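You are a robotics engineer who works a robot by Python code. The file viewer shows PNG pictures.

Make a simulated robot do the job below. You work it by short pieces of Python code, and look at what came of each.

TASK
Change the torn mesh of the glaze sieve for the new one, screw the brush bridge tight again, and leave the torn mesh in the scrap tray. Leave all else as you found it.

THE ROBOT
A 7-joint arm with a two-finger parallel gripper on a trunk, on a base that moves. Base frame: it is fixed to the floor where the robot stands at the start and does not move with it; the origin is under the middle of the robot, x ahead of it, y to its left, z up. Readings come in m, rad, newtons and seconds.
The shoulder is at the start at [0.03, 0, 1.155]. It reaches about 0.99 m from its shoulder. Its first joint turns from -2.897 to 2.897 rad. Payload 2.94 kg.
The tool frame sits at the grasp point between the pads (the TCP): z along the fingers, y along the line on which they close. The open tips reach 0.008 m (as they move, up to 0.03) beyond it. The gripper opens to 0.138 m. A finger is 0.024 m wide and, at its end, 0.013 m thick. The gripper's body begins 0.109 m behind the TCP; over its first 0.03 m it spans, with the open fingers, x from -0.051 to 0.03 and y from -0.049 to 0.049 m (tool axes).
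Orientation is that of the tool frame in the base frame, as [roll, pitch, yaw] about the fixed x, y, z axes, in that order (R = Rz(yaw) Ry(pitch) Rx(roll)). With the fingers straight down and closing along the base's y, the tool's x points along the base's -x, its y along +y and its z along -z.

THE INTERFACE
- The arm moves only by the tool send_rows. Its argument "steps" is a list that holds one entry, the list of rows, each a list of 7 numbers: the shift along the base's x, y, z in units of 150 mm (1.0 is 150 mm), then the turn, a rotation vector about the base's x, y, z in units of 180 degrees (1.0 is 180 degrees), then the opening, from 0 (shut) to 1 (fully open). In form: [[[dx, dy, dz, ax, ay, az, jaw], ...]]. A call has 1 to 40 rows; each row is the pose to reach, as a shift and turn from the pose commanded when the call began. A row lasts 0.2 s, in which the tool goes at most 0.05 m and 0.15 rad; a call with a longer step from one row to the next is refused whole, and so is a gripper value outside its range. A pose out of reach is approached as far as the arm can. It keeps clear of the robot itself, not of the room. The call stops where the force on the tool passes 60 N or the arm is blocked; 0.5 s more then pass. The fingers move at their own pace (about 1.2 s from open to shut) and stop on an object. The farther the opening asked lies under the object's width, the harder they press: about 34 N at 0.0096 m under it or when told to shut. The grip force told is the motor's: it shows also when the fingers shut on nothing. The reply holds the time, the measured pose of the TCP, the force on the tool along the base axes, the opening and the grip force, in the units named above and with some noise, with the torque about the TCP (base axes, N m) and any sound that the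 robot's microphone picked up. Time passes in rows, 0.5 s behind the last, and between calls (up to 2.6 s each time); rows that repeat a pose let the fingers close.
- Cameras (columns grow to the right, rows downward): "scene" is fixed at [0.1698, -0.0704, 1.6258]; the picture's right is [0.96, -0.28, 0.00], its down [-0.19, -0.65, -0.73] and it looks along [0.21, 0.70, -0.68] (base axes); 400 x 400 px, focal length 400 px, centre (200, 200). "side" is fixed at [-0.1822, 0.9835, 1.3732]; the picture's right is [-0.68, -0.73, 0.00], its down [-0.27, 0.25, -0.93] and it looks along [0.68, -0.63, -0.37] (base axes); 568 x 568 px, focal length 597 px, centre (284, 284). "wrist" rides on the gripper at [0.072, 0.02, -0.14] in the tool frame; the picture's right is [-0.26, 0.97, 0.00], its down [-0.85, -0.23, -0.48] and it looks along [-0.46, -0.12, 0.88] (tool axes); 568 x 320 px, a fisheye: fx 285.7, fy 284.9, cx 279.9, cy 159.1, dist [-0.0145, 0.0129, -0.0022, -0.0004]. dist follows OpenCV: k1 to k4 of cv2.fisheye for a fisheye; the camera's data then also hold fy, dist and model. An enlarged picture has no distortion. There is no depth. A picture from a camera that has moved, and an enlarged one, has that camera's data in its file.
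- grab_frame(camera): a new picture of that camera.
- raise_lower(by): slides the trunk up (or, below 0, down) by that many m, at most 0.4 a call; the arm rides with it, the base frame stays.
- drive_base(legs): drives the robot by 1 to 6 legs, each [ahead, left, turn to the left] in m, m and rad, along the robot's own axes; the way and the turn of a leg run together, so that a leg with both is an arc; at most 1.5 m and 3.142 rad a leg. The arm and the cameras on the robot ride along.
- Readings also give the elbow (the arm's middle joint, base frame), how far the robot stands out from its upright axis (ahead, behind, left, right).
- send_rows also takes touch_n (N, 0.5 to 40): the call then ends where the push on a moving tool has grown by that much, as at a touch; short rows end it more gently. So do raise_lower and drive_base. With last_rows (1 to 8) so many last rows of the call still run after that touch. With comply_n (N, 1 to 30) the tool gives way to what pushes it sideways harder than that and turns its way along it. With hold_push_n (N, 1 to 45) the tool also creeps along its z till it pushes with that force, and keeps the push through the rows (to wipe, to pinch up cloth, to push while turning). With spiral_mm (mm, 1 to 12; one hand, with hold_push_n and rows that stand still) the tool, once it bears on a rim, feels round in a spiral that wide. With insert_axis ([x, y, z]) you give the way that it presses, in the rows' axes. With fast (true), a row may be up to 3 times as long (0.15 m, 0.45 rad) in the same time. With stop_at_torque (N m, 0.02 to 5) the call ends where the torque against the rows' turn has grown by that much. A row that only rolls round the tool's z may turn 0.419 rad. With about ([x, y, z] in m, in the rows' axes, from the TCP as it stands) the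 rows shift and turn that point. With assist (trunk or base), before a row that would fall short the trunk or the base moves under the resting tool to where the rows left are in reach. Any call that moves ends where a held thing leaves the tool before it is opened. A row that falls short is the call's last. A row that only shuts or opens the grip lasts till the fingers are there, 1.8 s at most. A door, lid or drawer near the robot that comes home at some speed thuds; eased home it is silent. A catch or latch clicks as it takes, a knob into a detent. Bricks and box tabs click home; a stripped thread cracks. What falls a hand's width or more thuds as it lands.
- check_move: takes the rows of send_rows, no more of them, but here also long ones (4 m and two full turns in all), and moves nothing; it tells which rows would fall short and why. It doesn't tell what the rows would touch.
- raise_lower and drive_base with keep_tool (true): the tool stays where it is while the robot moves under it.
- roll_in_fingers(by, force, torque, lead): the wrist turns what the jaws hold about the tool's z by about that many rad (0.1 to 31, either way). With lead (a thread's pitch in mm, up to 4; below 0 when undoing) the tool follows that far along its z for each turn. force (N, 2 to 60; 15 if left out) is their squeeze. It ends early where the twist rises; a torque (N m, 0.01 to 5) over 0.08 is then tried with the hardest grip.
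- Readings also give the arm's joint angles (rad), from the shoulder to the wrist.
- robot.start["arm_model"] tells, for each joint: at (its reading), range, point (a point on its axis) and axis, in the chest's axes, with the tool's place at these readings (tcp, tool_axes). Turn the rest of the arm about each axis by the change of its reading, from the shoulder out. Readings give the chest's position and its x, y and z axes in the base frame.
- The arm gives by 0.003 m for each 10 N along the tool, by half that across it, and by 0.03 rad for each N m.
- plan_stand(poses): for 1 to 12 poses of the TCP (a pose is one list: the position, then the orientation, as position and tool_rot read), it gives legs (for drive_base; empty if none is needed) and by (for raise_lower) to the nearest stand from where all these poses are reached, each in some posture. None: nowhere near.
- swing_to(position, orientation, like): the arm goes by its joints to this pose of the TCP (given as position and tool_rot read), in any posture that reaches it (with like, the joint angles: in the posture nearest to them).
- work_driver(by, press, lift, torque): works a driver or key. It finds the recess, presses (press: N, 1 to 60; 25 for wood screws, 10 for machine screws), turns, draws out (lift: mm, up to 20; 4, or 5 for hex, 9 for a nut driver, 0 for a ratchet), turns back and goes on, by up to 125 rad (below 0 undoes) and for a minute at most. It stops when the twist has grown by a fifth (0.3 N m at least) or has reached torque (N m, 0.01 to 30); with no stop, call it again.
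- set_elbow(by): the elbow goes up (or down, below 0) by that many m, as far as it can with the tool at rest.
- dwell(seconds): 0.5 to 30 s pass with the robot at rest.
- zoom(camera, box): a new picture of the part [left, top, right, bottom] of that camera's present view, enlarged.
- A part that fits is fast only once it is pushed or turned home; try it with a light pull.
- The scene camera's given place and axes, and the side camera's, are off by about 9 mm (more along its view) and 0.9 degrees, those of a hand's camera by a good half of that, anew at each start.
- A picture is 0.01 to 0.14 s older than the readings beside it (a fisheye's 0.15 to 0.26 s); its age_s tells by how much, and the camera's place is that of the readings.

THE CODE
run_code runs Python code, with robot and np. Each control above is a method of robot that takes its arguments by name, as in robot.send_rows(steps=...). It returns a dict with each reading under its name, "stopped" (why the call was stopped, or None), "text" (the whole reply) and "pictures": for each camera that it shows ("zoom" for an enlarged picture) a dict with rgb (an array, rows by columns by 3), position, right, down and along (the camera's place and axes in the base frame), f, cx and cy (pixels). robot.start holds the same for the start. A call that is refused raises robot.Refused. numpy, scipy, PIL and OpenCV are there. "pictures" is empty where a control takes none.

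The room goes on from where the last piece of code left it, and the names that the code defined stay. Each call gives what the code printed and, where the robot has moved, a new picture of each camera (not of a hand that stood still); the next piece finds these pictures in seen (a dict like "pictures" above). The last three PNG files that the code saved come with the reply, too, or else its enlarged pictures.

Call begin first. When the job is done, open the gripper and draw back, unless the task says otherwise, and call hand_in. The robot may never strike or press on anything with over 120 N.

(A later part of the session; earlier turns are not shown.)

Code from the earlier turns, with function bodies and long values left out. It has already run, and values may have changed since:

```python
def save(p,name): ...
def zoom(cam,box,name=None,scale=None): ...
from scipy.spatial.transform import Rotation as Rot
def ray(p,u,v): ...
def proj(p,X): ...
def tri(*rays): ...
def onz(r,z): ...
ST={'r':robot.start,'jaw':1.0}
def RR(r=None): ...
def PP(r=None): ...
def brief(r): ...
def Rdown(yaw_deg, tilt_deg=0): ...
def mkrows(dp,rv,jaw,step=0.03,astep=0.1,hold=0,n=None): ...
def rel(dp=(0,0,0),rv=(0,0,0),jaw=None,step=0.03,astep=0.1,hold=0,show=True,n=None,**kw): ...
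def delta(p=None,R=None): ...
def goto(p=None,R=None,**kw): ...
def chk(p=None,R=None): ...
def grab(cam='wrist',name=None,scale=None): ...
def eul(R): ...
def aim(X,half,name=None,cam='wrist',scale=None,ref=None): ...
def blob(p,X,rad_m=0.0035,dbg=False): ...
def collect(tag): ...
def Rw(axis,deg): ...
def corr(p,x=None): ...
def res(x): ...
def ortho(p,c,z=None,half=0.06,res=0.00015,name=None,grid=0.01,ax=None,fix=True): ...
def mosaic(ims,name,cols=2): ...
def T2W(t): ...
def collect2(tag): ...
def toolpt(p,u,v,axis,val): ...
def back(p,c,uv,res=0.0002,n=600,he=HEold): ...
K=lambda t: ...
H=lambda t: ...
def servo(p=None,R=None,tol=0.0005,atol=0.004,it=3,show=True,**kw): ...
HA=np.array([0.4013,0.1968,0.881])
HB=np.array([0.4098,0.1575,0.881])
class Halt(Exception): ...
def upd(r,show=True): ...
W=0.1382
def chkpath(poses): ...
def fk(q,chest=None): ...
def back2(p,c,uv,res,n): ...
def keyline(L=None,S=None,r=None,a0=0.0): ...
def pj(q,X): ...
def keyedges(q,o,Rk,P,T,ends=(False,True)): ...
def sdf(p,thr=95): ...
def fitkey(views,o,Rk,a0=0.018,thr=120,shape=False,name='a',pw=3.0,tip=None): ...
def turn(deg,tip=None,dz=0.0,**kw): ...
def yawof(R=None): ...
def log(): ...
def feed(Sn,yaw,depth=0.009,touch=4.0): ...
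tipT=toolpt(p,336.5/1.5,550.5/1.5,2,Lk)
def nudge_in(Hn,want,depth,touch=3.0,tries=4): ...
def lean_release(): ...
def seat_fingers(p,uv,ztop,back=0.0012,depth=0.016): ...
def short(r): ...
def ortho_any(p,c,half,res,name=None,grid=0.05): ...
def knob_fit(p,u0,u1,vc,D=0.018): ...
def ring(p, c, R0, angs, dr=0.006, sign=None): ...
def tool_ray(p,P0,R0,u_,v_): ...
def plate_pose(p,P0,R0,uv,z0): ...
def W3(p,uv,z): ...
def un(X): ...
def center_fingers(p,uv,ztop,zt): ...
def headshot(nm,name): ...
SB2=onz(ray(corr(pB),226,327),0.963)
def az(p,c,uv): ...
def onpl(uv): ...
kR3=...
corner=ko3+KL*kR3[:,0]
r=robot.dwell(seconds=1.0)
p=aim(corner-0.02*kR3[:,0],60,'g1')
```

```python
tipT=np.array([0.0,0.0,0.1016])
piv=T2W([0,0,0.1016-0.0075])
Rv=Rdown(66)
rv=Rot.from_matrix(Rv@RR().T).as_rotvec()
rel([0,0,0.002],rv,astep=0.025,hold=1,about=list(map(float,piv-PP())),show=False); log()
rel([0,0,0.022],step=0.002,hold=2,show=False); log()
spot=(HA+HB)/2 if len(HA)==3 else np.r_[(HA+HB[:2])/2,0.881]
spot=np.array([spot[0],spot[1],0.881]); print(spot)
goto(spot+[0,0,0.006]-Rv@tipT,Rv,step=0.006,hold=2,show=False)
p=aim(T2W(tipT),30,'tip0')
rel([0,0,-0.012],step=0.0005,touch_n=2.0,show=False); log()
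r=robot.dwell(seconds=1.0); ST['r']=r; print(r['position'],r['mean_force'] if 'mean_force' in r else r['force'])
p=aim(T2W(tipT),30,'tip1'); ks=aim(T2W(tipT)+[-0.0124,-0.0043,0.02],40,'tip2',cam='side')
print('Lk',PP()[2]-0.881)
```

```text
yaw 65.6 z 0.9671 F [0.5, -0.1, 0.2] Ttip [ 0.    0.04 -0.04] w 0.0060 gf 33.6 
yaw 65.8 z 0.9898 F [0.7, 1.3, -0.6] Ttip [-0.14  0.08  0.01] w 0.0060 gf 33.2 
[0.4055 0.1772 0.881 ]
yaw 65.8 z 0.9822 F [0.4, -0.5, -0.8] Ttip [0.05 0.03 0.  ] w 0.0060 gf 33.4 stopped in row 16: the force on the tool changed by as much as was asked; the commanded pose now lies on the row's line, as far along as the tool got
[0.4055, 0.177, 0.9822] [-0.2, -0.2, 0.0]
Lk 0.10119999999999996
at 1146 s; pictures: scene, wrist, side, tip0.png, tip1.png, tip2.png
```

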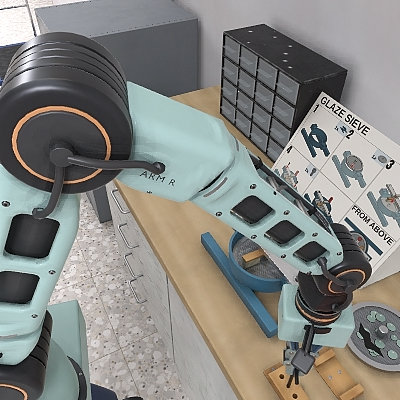

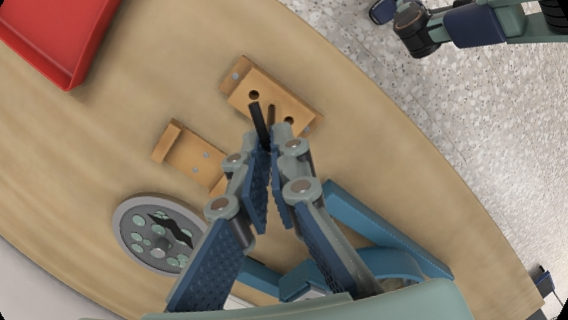

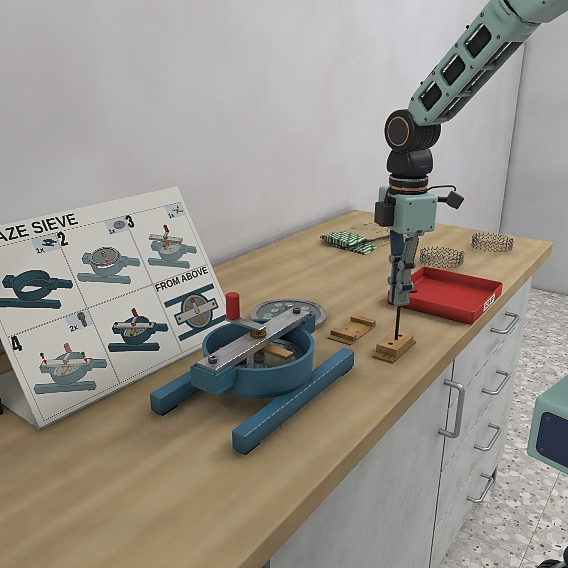

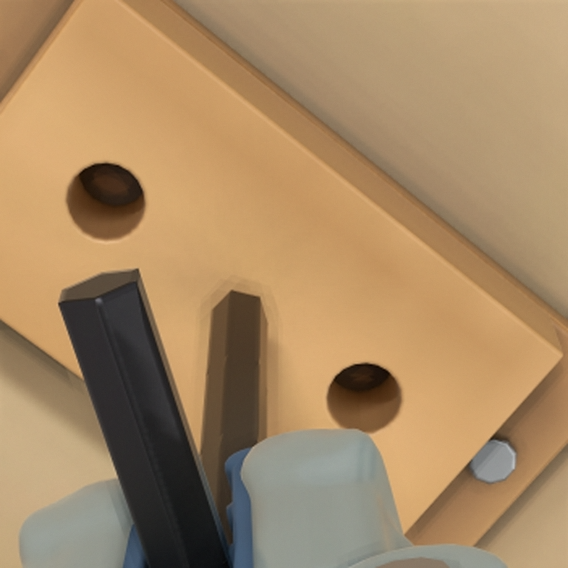

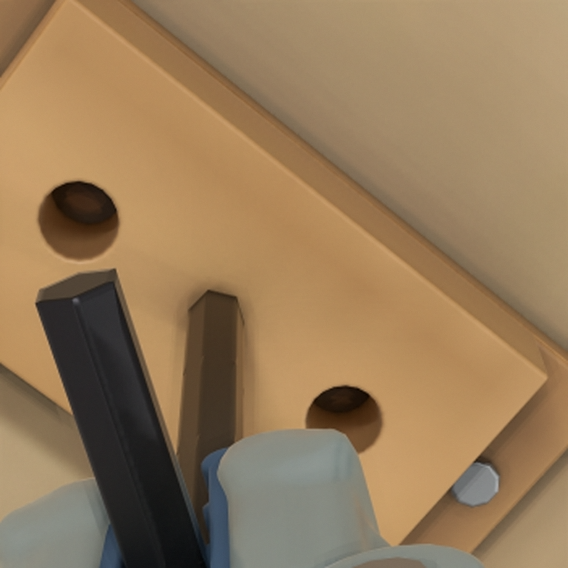

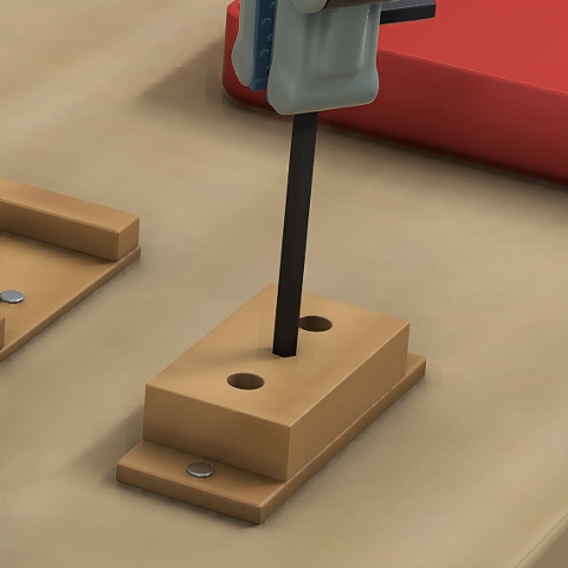

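```python
Lk=0.1011
cs=[toolpt(p,*uv,2,Lk) for uv in [(209,290),(238,296),(189,311)]]
print(np.array(cs)*1000)
c1=cs[0]-[0.00346,0,0]; c2=cs[1]-[0.00173,0.003,0]; c3=cs[2]-[0.00173,-0.003,0]
print(c1*1000,c2*1000,c3*1000)
tipT=(c1+c2+c3)/3; print('tipT',tipT*1000)
rel([0,0,0.02],step=0.005,show=False)
rel([0,0,0.10],step=0.025,show=False)
yaw=62.5
Rv=Rdown(yaw)
chkpath([(SB2+[0,0,0.04]-Rv@tipT,Rv),(SB2-Rv@tipT,Rv),(SB2-Rv@tipT,Rdown(-20))])
goto(SB2+[0,0,0.04]-Rv@tipT,Rv,step=0.025,hold=1,show=False)
goto(SB2+[0,0,0.006]-Rv@tipT,Rv,step=0.007,hold=2,show=False)
servo(SB2+[0,0,0.003]-Rv@tipT,Rv,step=0.002,it=2)
p=aim(T2W(tipT),22,'tip1'); a=headshot('B','hb')
```

```text
[[  5.1875  -0.507  101.1   ]
 [  3.5724   2.6229 101.1   ]
 [  3.3359  -3.5199 101.1   ]]
[  1.7275  -0.507  101.1   ] [  1.8424  -0.3771 101.1   ] [  1.6059  -0.5199 101.1   ]
tipT [  1.7253  -0.468  101.1   ]
9 every row is in reach
t 1153.8 pos [0.4961 0.3457 1.0674] rot [ 3.135  0.003 -2.044] F [0.3, 0.5, -0.9] T [0.0, 0.01, 0.02] w 0.006 gf 33.0 stop None
   q [-0.14, 0.463, 0.143, 1.564, -0.063, 1.124, -0.808] elbow [0.1791, 0.2497, 1.4618]
   err mm [-1.648   0.5236 -0.3   ] deg [-0.326  -0.2568 -0.388 ]
at 1154 s; pictures: scene, wrist, side, tip1.png, hb.png
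```

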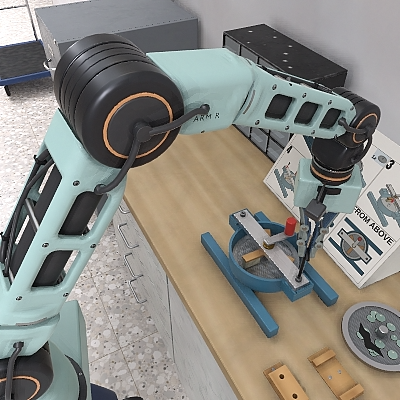

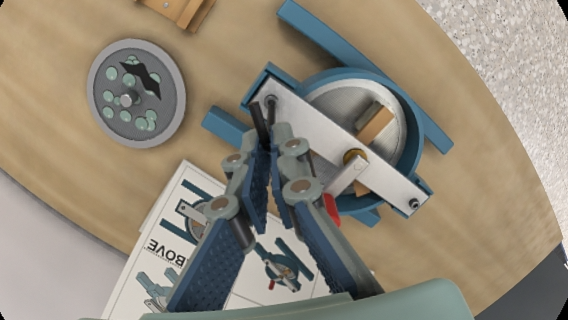

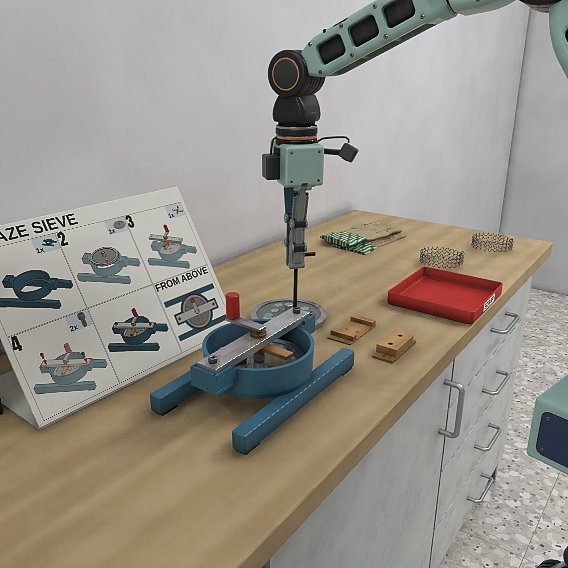

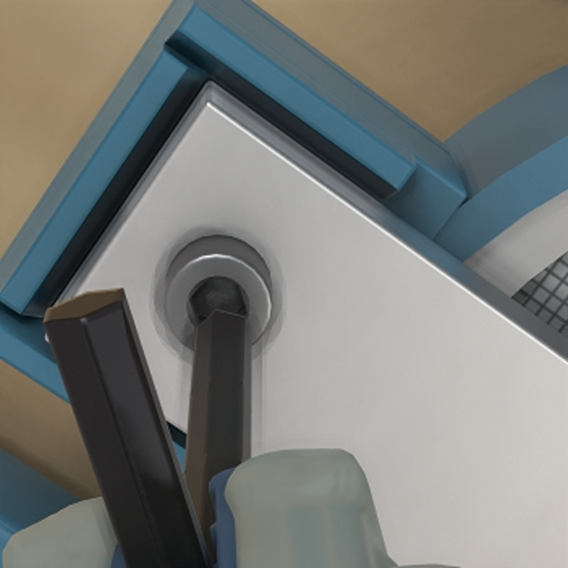

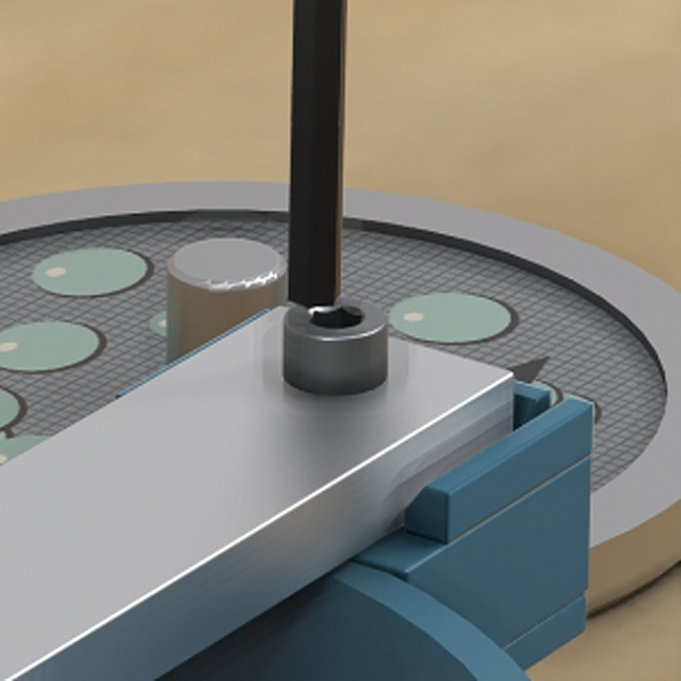

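```python
def tipfrom(p,uvs):
    cs=[toolpt(p,*uv,2,Lk) for uv in uvs]
    o=np.array([cs[0]-[0.00346,0,0],cs[1]-[0.00173,0.003,0],cs[2]-[0.00173,-0.003,0]]); print(o*1000); return o.mean(0)
t2=tipfrom(p,[(217,310),(247,316),(197,331)])
Sn=onz(ray(corr(p),218,302),0.963); print('Sn',Sn,'off',(Sn-T2W(t2))*1000)
tipT=t2
# side-view offset: key centre vs head centre
print('side mm', (336-315)/(105/13.0))
```

```text
[[  0.5657  -0.8807 101.1   ]
 [  0.6359  -0.6168 101.1   ]
 [  0.4322  -0.9131 101.1   ]]
Sn [0.4946 0.3424 0.963 ] off [-1.5578 -3.0406 -3.2957]
side mm 2.6
at 1154 s; pictures: none, as the robot has not moved
```

```python
Sn=T2W(tipT)+np.array([-0.0014,-0.0026,0]); Sn[2]=0.963
d=Sn+[0,0,0.0015]-T2W(tipT)
rel(d,step=0.001,hold=3,show=False); print((Sn-T2W(tipT))*1000); log()
p=aim(T2W(tipT),22,'tip1'); a=headshot('B','hb')
```

```text
[-0.4    -0.4    -1.8957]
yaw 62.9 z 1.0660 F [-0.5, 0.0, -0.5] Ttip [-0.01 -0.03  0.01] w 0.0060 gf 33.1
at 1155 s; pictures: scene, wrist, side, tip1.png, hb.png
```

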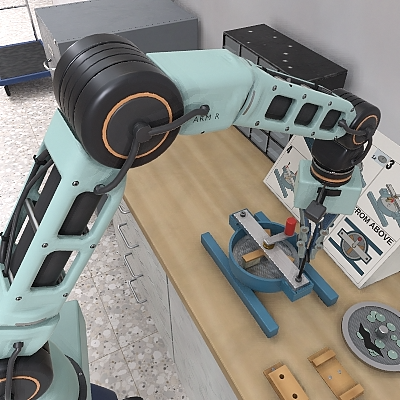

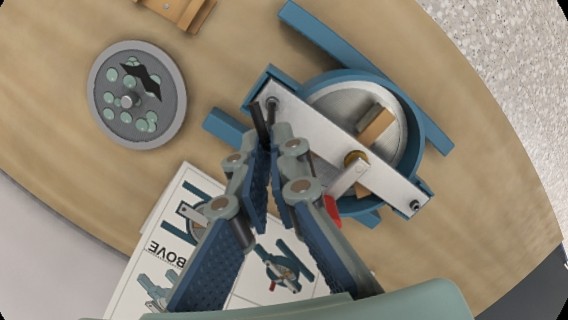

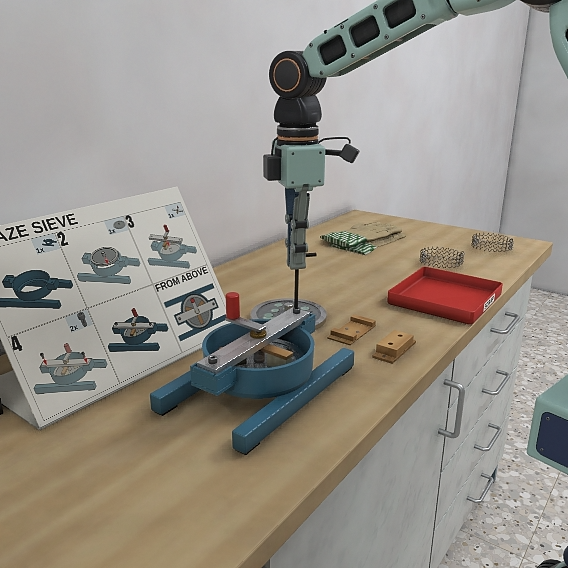

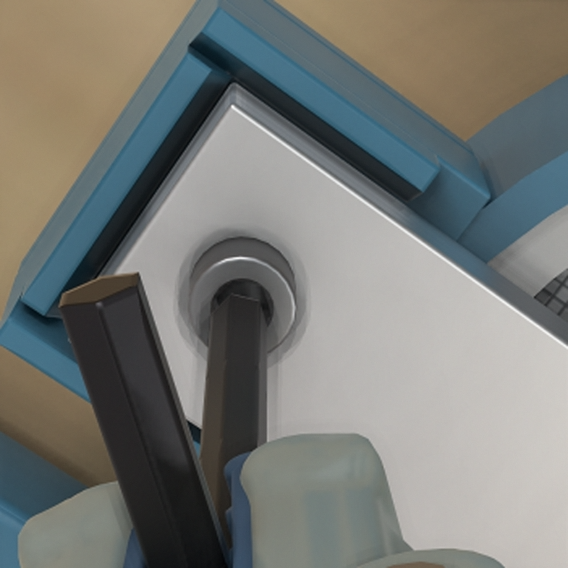

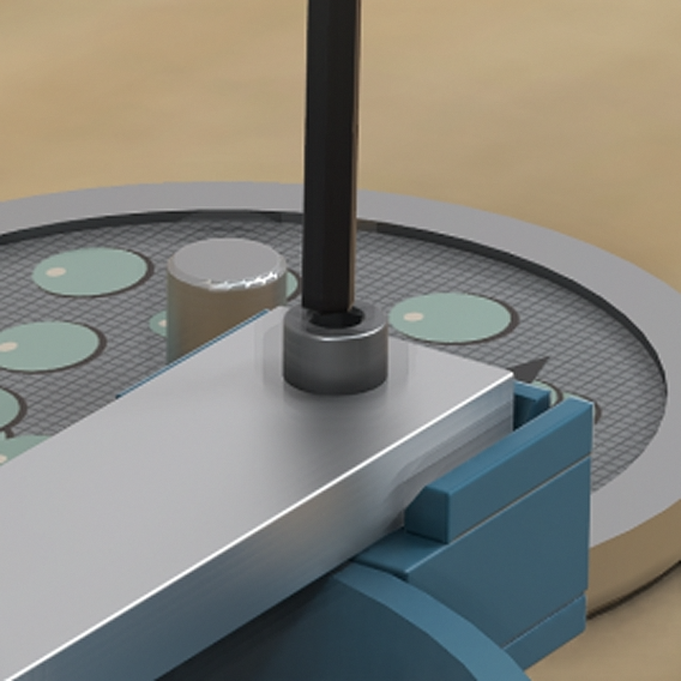

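```python
t2=tipfrom(p,[(233,293),(262,299),(213,314)])
Sm=onz(ray(corr(p),243,305),0.963); off=(Sm-T2W(t2)); print('Sm',Sm,'off',off*1000)
tipT=t2; Sn=Sm
d=Sn-T2W(tipT); rel([d[0],d[1],0],hold=2,show=False); print('off',(Sn-T2W(tipT))*1000)
d=Sn-T2W(tipT); rel([d[0]*0.6,d[1]*0.6,-0.009],step=0.0005,touch_n=4.0,show=False); print('off',(Sn-T2W(tipT))*1000); log()
p=aim(T2W(tipT),22,'tip1'); a=headshot('B','hb')
```

```text
[[  0.6228   1.185  101.1   ]
 [  0.7316   1.3371 101.1   ]
 [  0.4845   1.1563 101.1   ]]
Sm [0.4923 0.3433 0.963 ] off [-1.0012 -0.7744 -1.9089]
off [ 0.0988 -0.1744 -0.6089]
off [-0.0294 -0.3983  4.6934]
yaw 62.9 z 1.0594 F [0.3, -0.3, 1.4] Ttip [ 0.04 -0.01  0.02] w 0.0060 gf 33.4 stopped in row 17: the force on the tool changed by as much as was asked; the commanded pose now lies on the row's line, as far along as the tool got
at 1160 s; pictures: scene, wrist, side, tip1.png, hb.png
```

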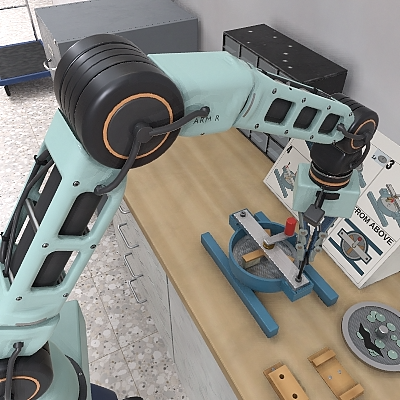

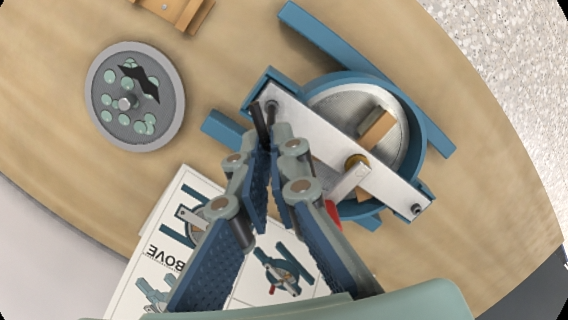

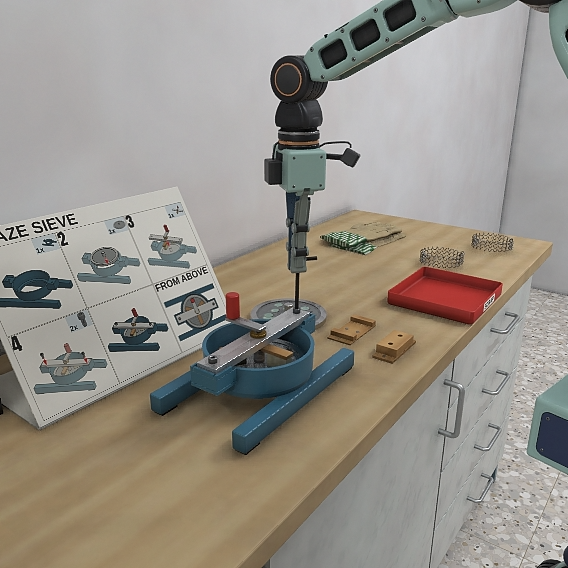

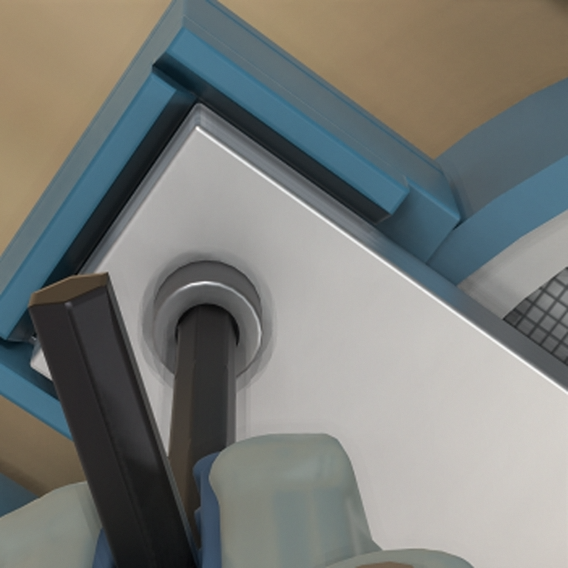

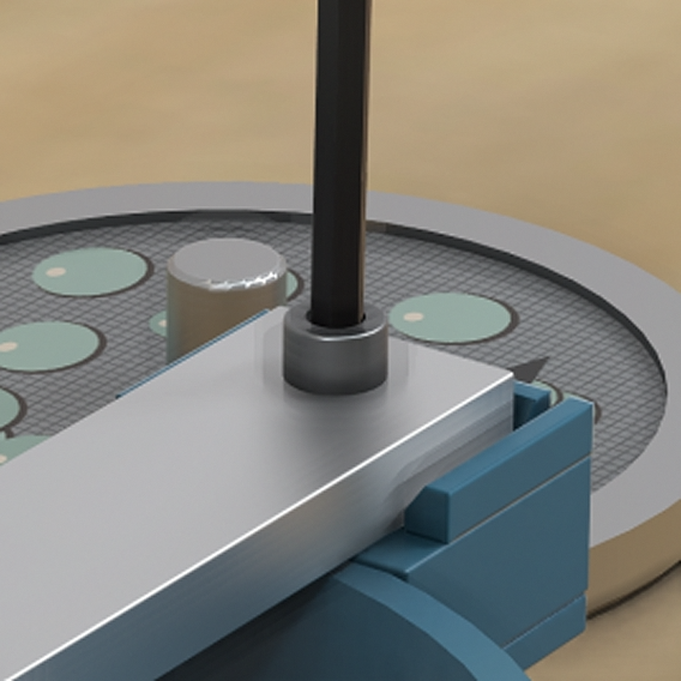

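```python
def mtq(n=4):
    T=[];F=[]
    for i in range(n):
        r=robot.dwell(seconds=0.5); ST['r']=r
        if 'heard' in r['text']: short(r)
        T.append(r['ft_torque']);F.append(r['force'])
    T=np.mean(T,0);F=np.mean(F,0); tq=T-np.cross(RR()@tipT,F)
    print('yaw %.1f z %.4f F %s Tz %.3f w %.4f'%(yawof(),PP()[2],np.round(F,1),tq[2],ST['r']['width'])); return tq[2]
rel([0,0,-0.0008],hold=2,show=False); t0=mtq()
for k in range(6):
    r=turn(-8,astep=0.03,hold=1,show=False); t=mtq()
    if abs(t-t0)>0.25: break
p=aim(T2W(tipT),22,'tip1'); a=headshot('B','hb')
```

```text
yaw 62.9 z 1.0608 F [2.7 1.3 2.5] Tz -0.004 w 0.0060
yaw 55.0 z 1.0599 F [2.2 1.1 4.2] Tz 0.045 w 0.0060
yaw 47.0 z 1.0599 F [1.5 2.  4.4] Tz 0.086 w 0.0060
yaw 38.9 z 1.0602 F [2.  2.  2.5] Tz 0.103 w 0.0060
yaw 31.2 z 1.0601 F [2.2 1.5 2.5] Tz 0.129 w 0.0060
yaw 23.1 z 1.0587 F [2.2 1.9 2.7] Tz 0.137 w 0.0063
yaw 15.2 z 1.0587 F [2.2 2.  2.9] Tz 0.195 w 0.0063
at 1183 s; pictures: scene, wrist, side, tip1.png, hb.png
```

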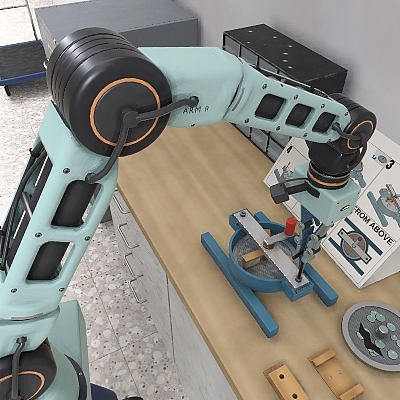

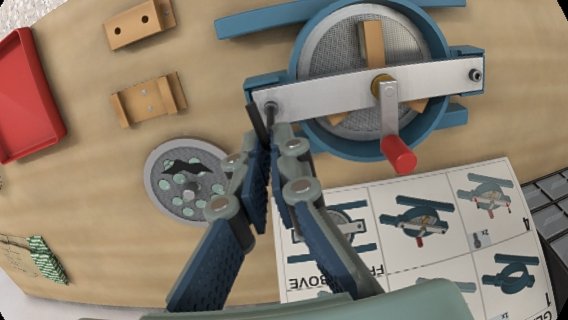

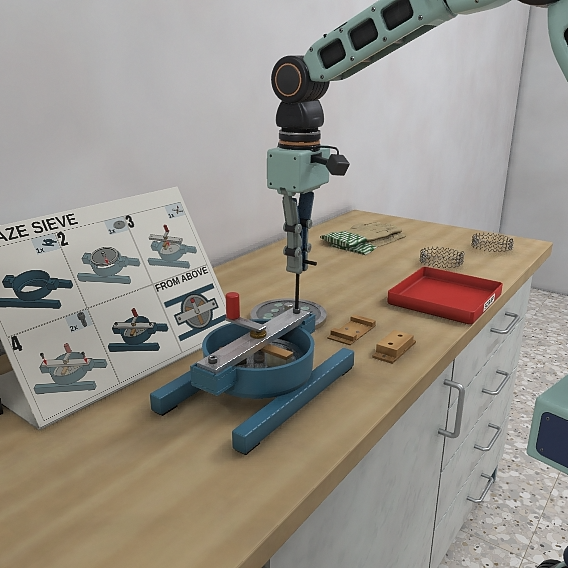

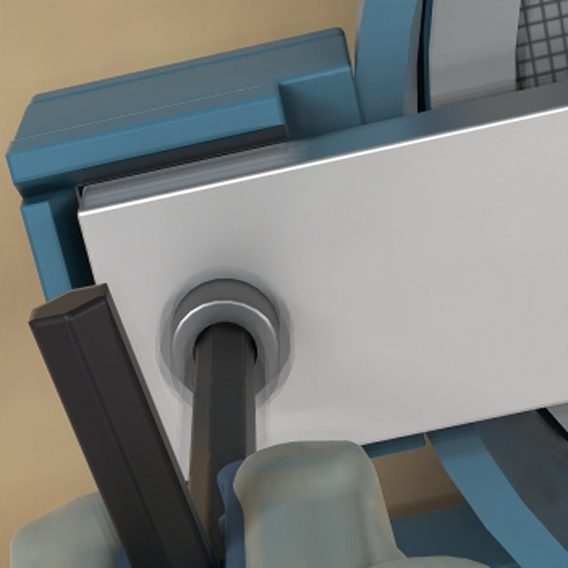

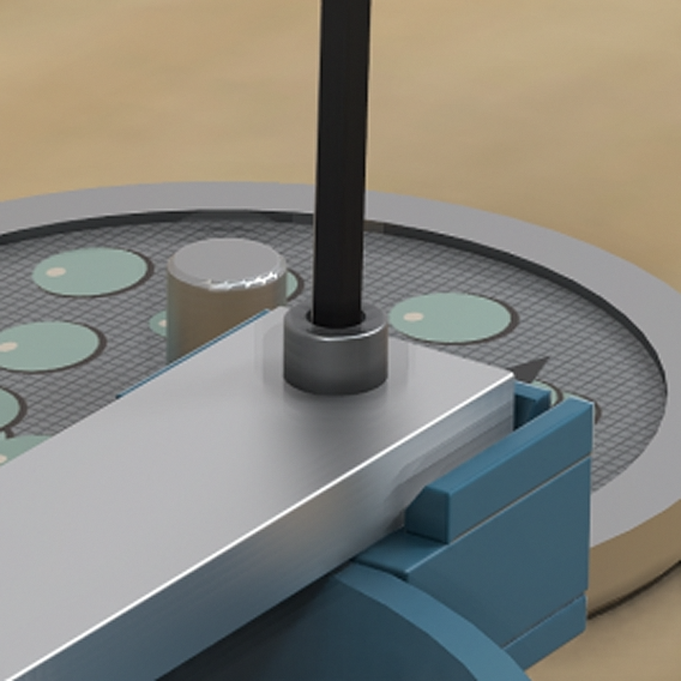

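```python
for k in range(4):
    r=turn(-7,astep=0.03,hold=1,show=False); t=mtq(5)
    if t>0.255: break
p=aim(T2W(tipT),22,'tip1'); a=headshot('B','hb')
```

```text
yaw 8.3 z 1.0586 F [3.8 2.  2.5] Tz 0.233 w 0.0063
yaw 1.4 z 1.0586 F [4.2 2.8 2.3] Tz 0.261 w 0.0063
at 1191 s; pictures: scene, wrist, side, tip1.png, hb.png
```

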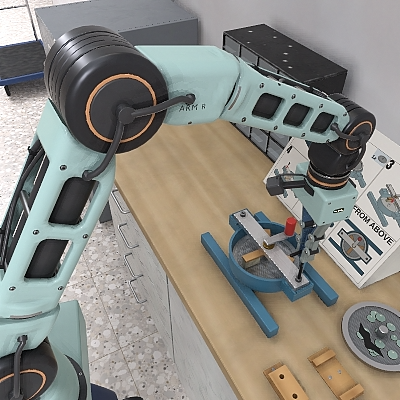

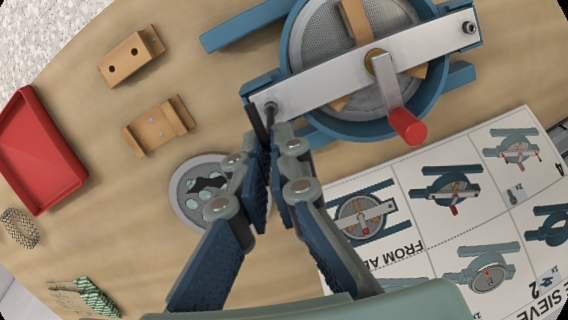

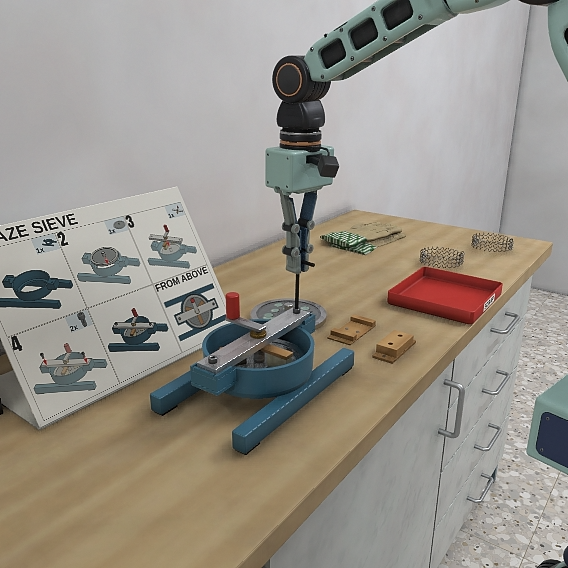

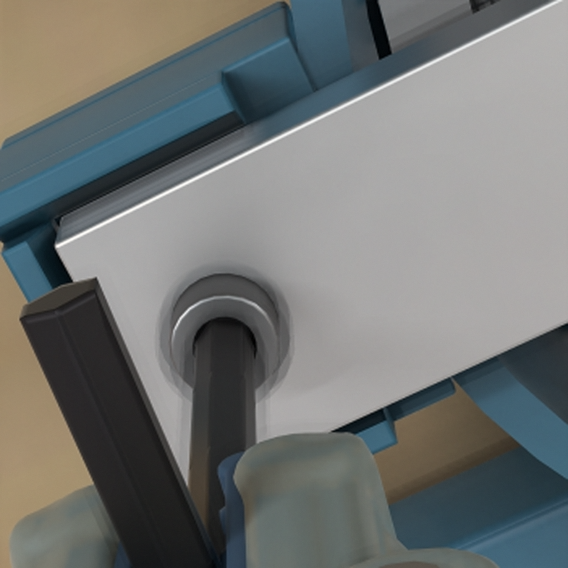

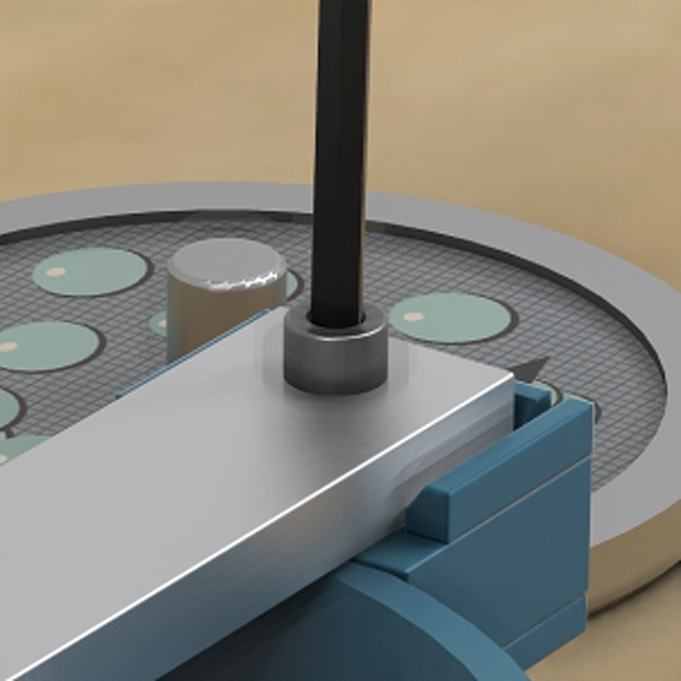

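```python
turn(5,astep=0.03,hold=1,show=False); t=mtq(3)
if t>0.06:
    turn(3,astep=0.03,hold=1,show=False); t=mtq(3)
rel([0.0005,0.0003,0.009],step=0.001,touch_n=8,hold=1,show=False); log()
rel([0,0,0.012],step=0.004,hold=2,show=False); log()
p=aim(SB2,16,'tip1'); a=headshot('B','hb')
Sx=SB2
ortho(p,SB2,half=0.01,res=0.00004,grid=0.004,name='socks')
```

```text
yaw 5.9 z 1.0593 F [1.5 2.4 2.8] Tz 0.049 w 0.0060
yaw 5.9 z 1.0687 F [0.2, -1.1, -0.1] Ttip [ 0.15  0.04 -0.02] w 0.0060 gf 33.3 
yaw 5.8 z 1.0800 F [0.4, -0.1, -1.0] Ttip [ 0.01  0.04 -0.02] w 0.0060 gf 32.8
at 1197 s; pictures: scene, wrist, side, tip1.png, hb.png, socks.png
```

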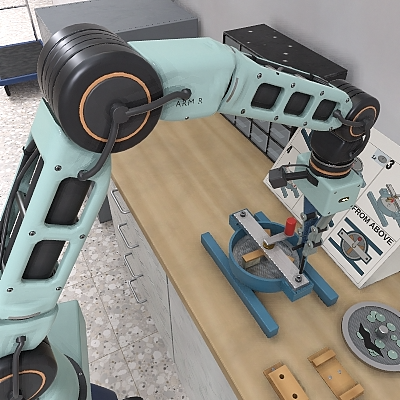

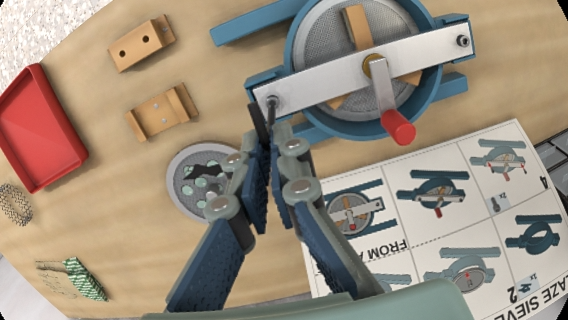

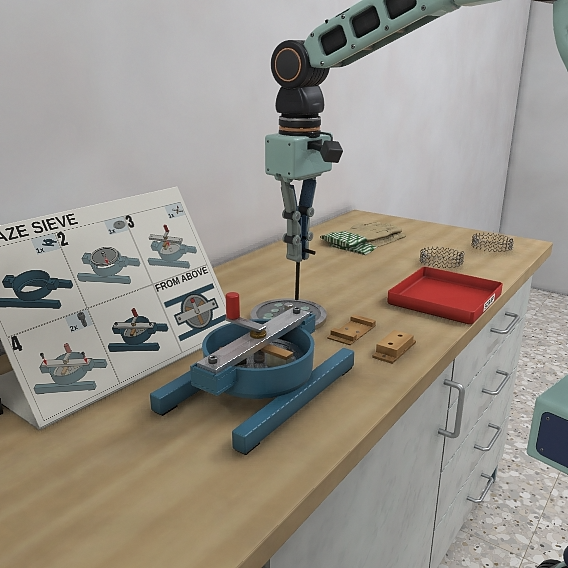

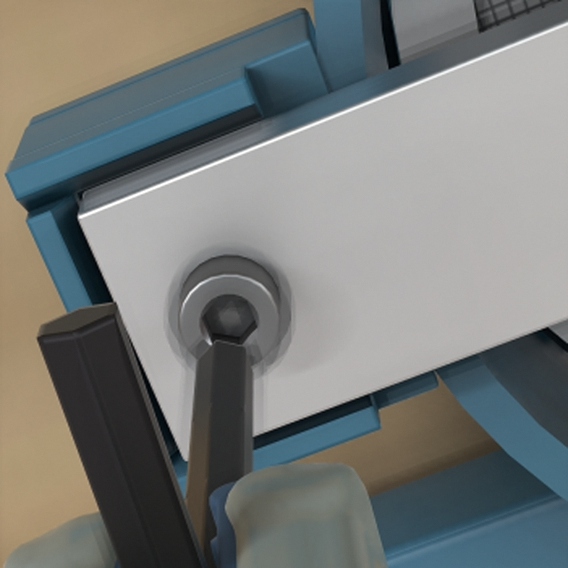

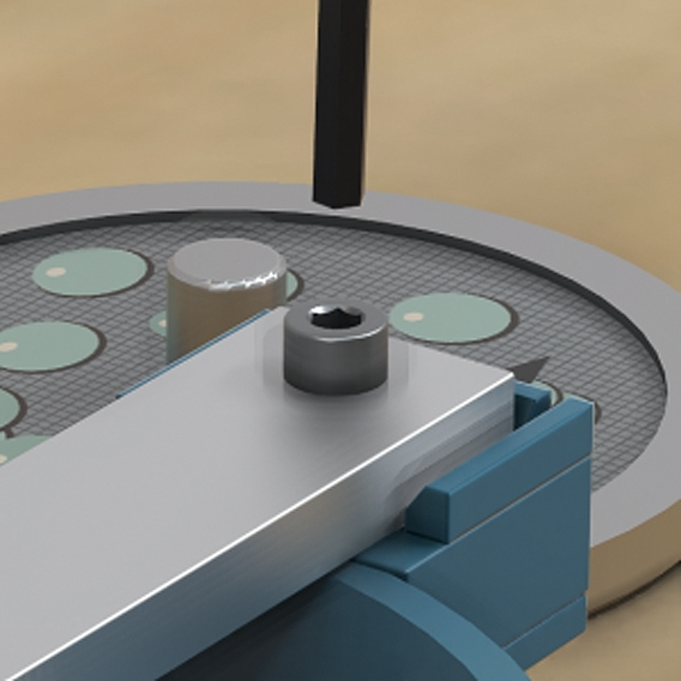

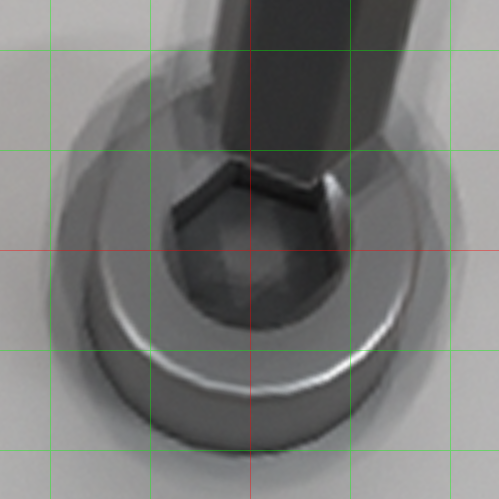

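```python
rel([0,0,-0.013],step=0.003,hold=2,show=False); log()
rel([0,0,-0.012],step=0.0005,touch_n=4.0,show=False); log(); print('depth',(0.963-T2W(tipT)[2])*1000)
p=aim(T2W(tipT),22,'tip1'); a=headshot('B','hb')
```

```text
yaw 6.0 z 1.0664 F [0.4, -0.3, -0.1] Ttip [ 0.01  0.07 -0.02] w 0.0060 gf 33.1 
yaw 5.9 z 1.0646 F [0.2, 0.5, -0.1] Ttip [-0.02  0.02  0.  ] w 0.0060 gf 33.1 stopped in row 10: the force on the tool changed by as much as was asked; the commanded pose now lies on the row's line, as far along as the tool got
depth -0.5002670622359373
at 1201 s; pictures: scene, wrist, side, tip1.png, hb.png
```

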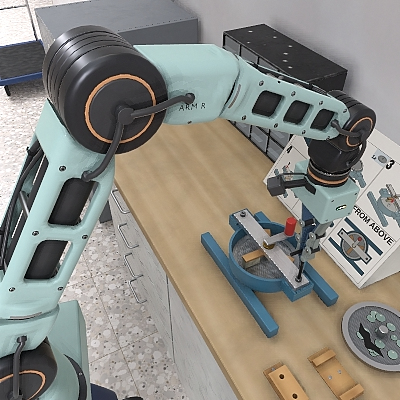

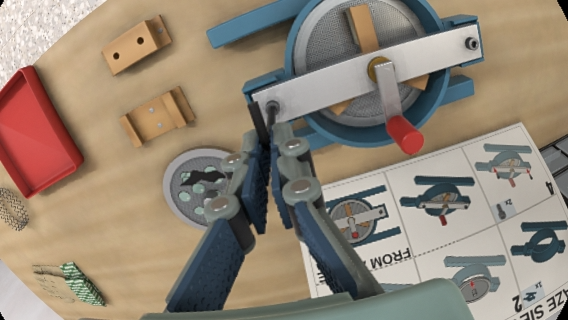

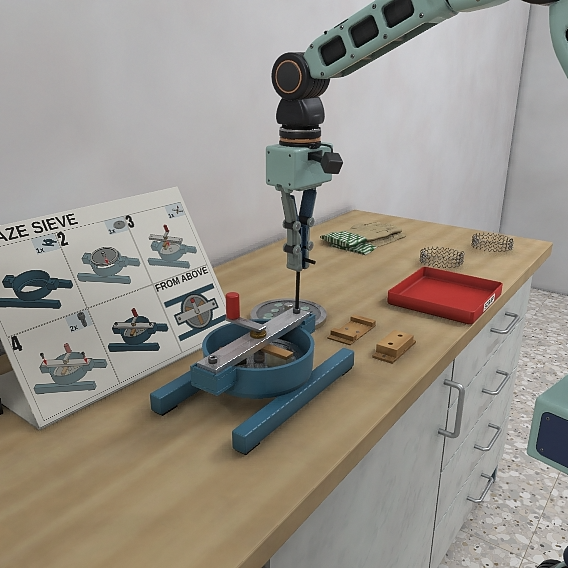

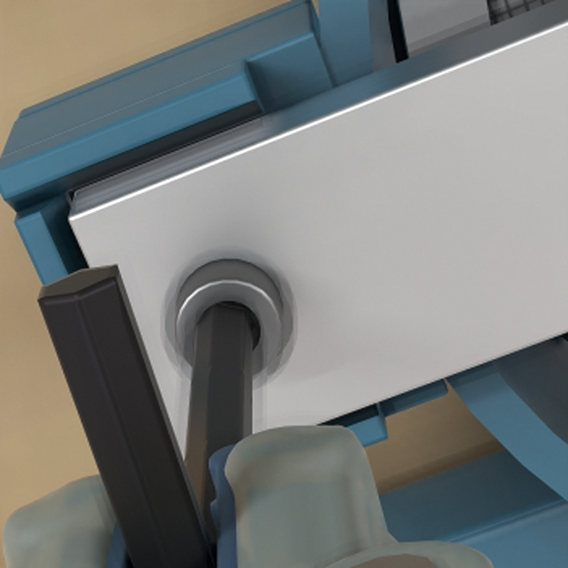

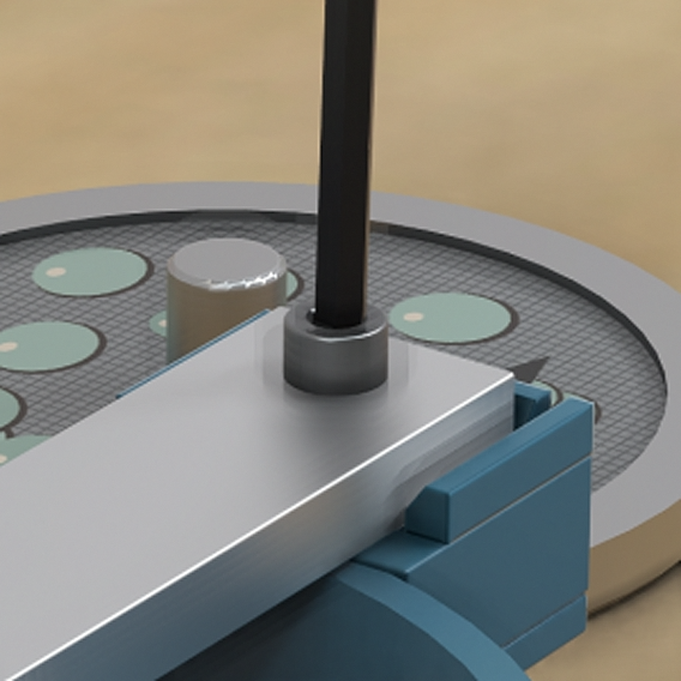

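```python
Sn=T2W(tipT)+np.array([0.0002,0.0008,0]); Sn[2]=0.963
turn(6,dz=0.001,astep=0.03,hold=1,show=False)
print(nudge_in(Sn,0.003,0.009,touch=4.0,tries=2)); log()
p=aim(T2W(tipT),22,'tip1'); a=headshot('B','hb')
```

```text
off [-0.4159 -0.1855  4.8968]
True
yaw 11.8 z 1.0592 F [0.6, -0.4, 0.0] Ttip [ 0.01  0.02 -0.04] w 0.0060 gf 33.0 stopped in row 18: the force on the tool changed by as much as was asked; the commanded pose now lies on the row's line, as far along as the tool got
at 1207 s; pictures: scene, wrist, side, tip1.png, hb.png
```

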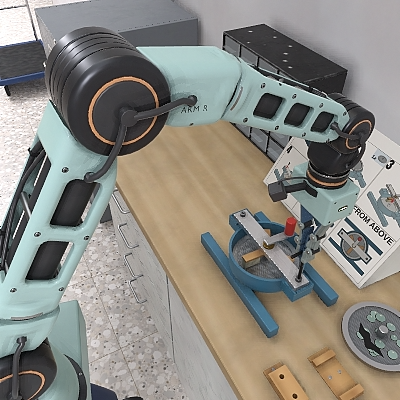

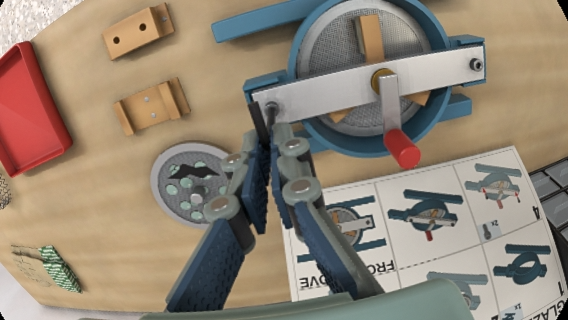

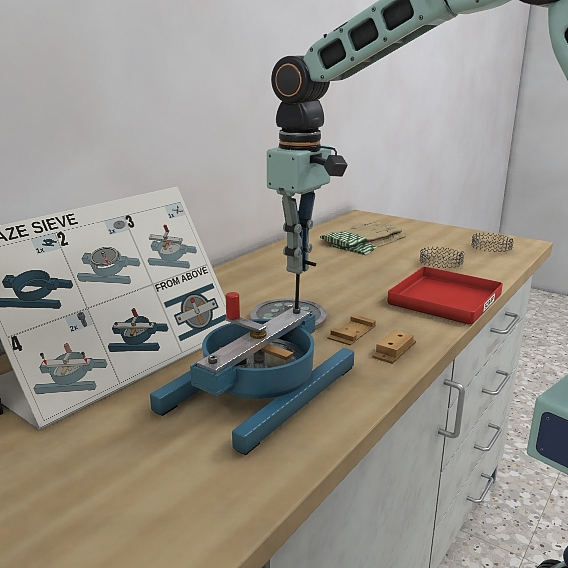

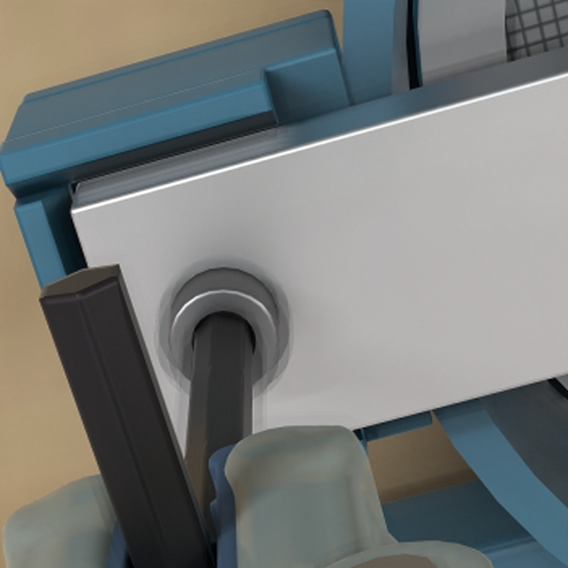

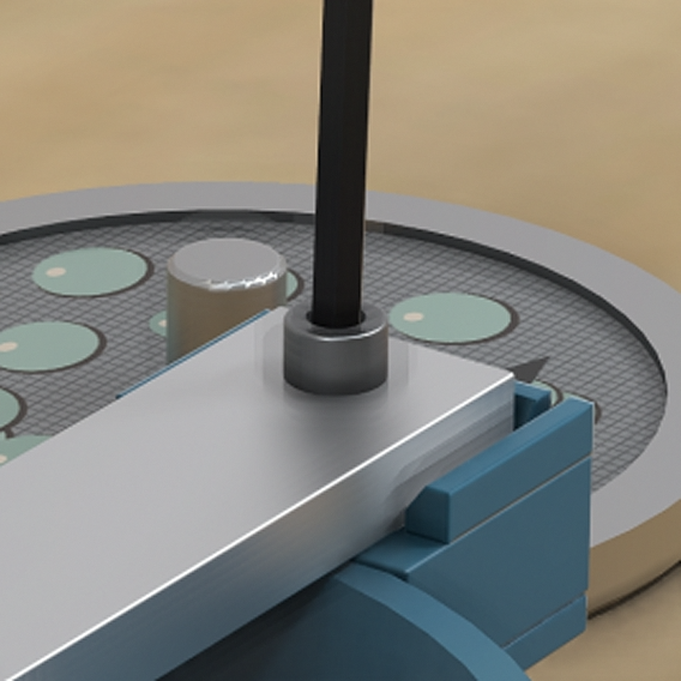

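```python
rel([0,0,-0.0008],hold=2,show=False); t0=mtq(3)
for k,dg in enumerate([-8,-5,-4,-3,-3]):
    r=turn(dg,astep=0.03,hold=1,show=False); t=mtq(5)
    if t>0.285: break
p=aim(T2W(tipT),22,'tip1')
```

```text
yaw 11.8 z 1.0592 F [ 0.7 -0.7  2.4] Tz 0.008 w 0.0060
yaw 4.3 z 1.0608 F [1.2 0.  2.8] Tz 0.210 w 0.0065
yaw -0.8 z 1.0608 F [ 2.7 -0.3  2.7] Tz 0.237 w 0.0065
yaw -4.5 z 1.0609 F [3.1 0.2 2.5] Tz 0.247 w 0.0065
yaw -7.8 z 1.0609 F [3.1 0.8 2.1] Tz 0.248 w 0.0068
yaw -10.7 z 1.0602 F [3.4 0.6 2.2] Tz 0.270 w 0.0068
at 1226 s; pictures: scene, wrist, side, tip1.png
```

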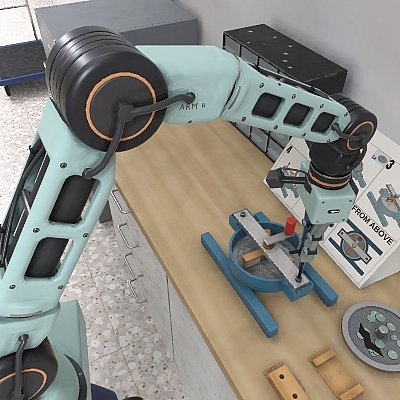

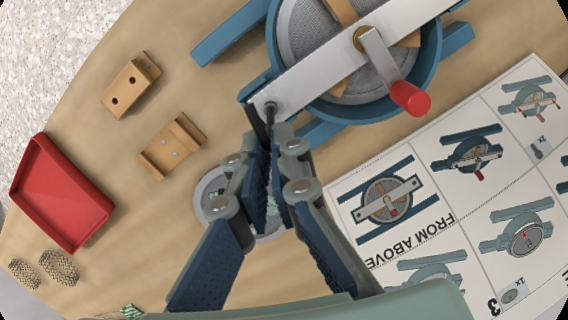

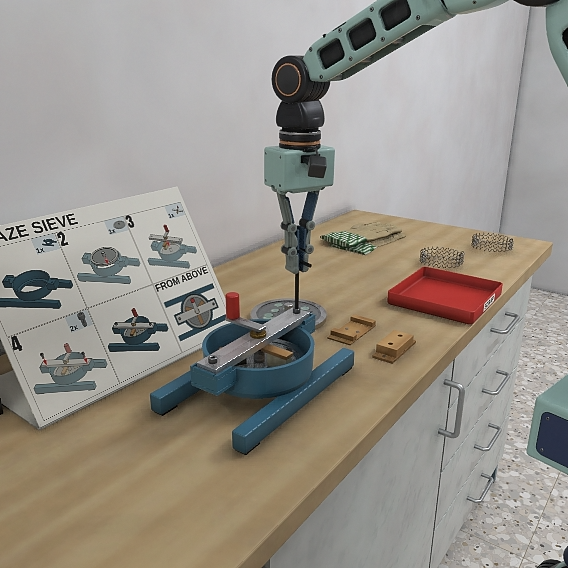

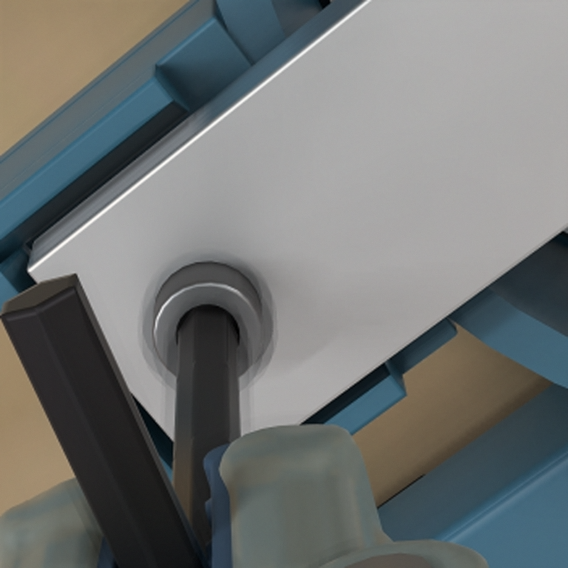

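```python
turn(6,astep=0.03,hold=1,show=False); t=mtq(3)
for k in range(3):
    if t<0.06: break
    turn(3,astep=0.03,hold=1,show=False); t=mtq(3)
rel([0.0003,0.0,0.009],step=0.001,touch_n=8,hold=1,show=False); log()
rel([0,0,0.022],step=0.005,hold=2,show=False); log()
p=aim(SB2,16,'tip1'); a=headshot('B','hb')
im=ortho(p,SB2,half=0.01,res=0.00004,grid=0.004,name='socks')
```

```text
yaw -5.2 z 1.0598 F [ 1.4 -1.4  2.9] Tz 0.050 w 0.0060
yaw -5.3 z 1.0688 F [-0.4, -0.7, -0.5] Ttip [ 0.05 -0.03  0.01] w 0.0060 gf 32.8 
yaw -5.3 z 1.0908 F [0.2, 0.3, -0.6] Ttip [-0.03  0.04 -0.01] w 0.0060 gf 33.2
at 1232 s; pictures: scene, wrist, side, tip1.png, hb.png, socks.png
```

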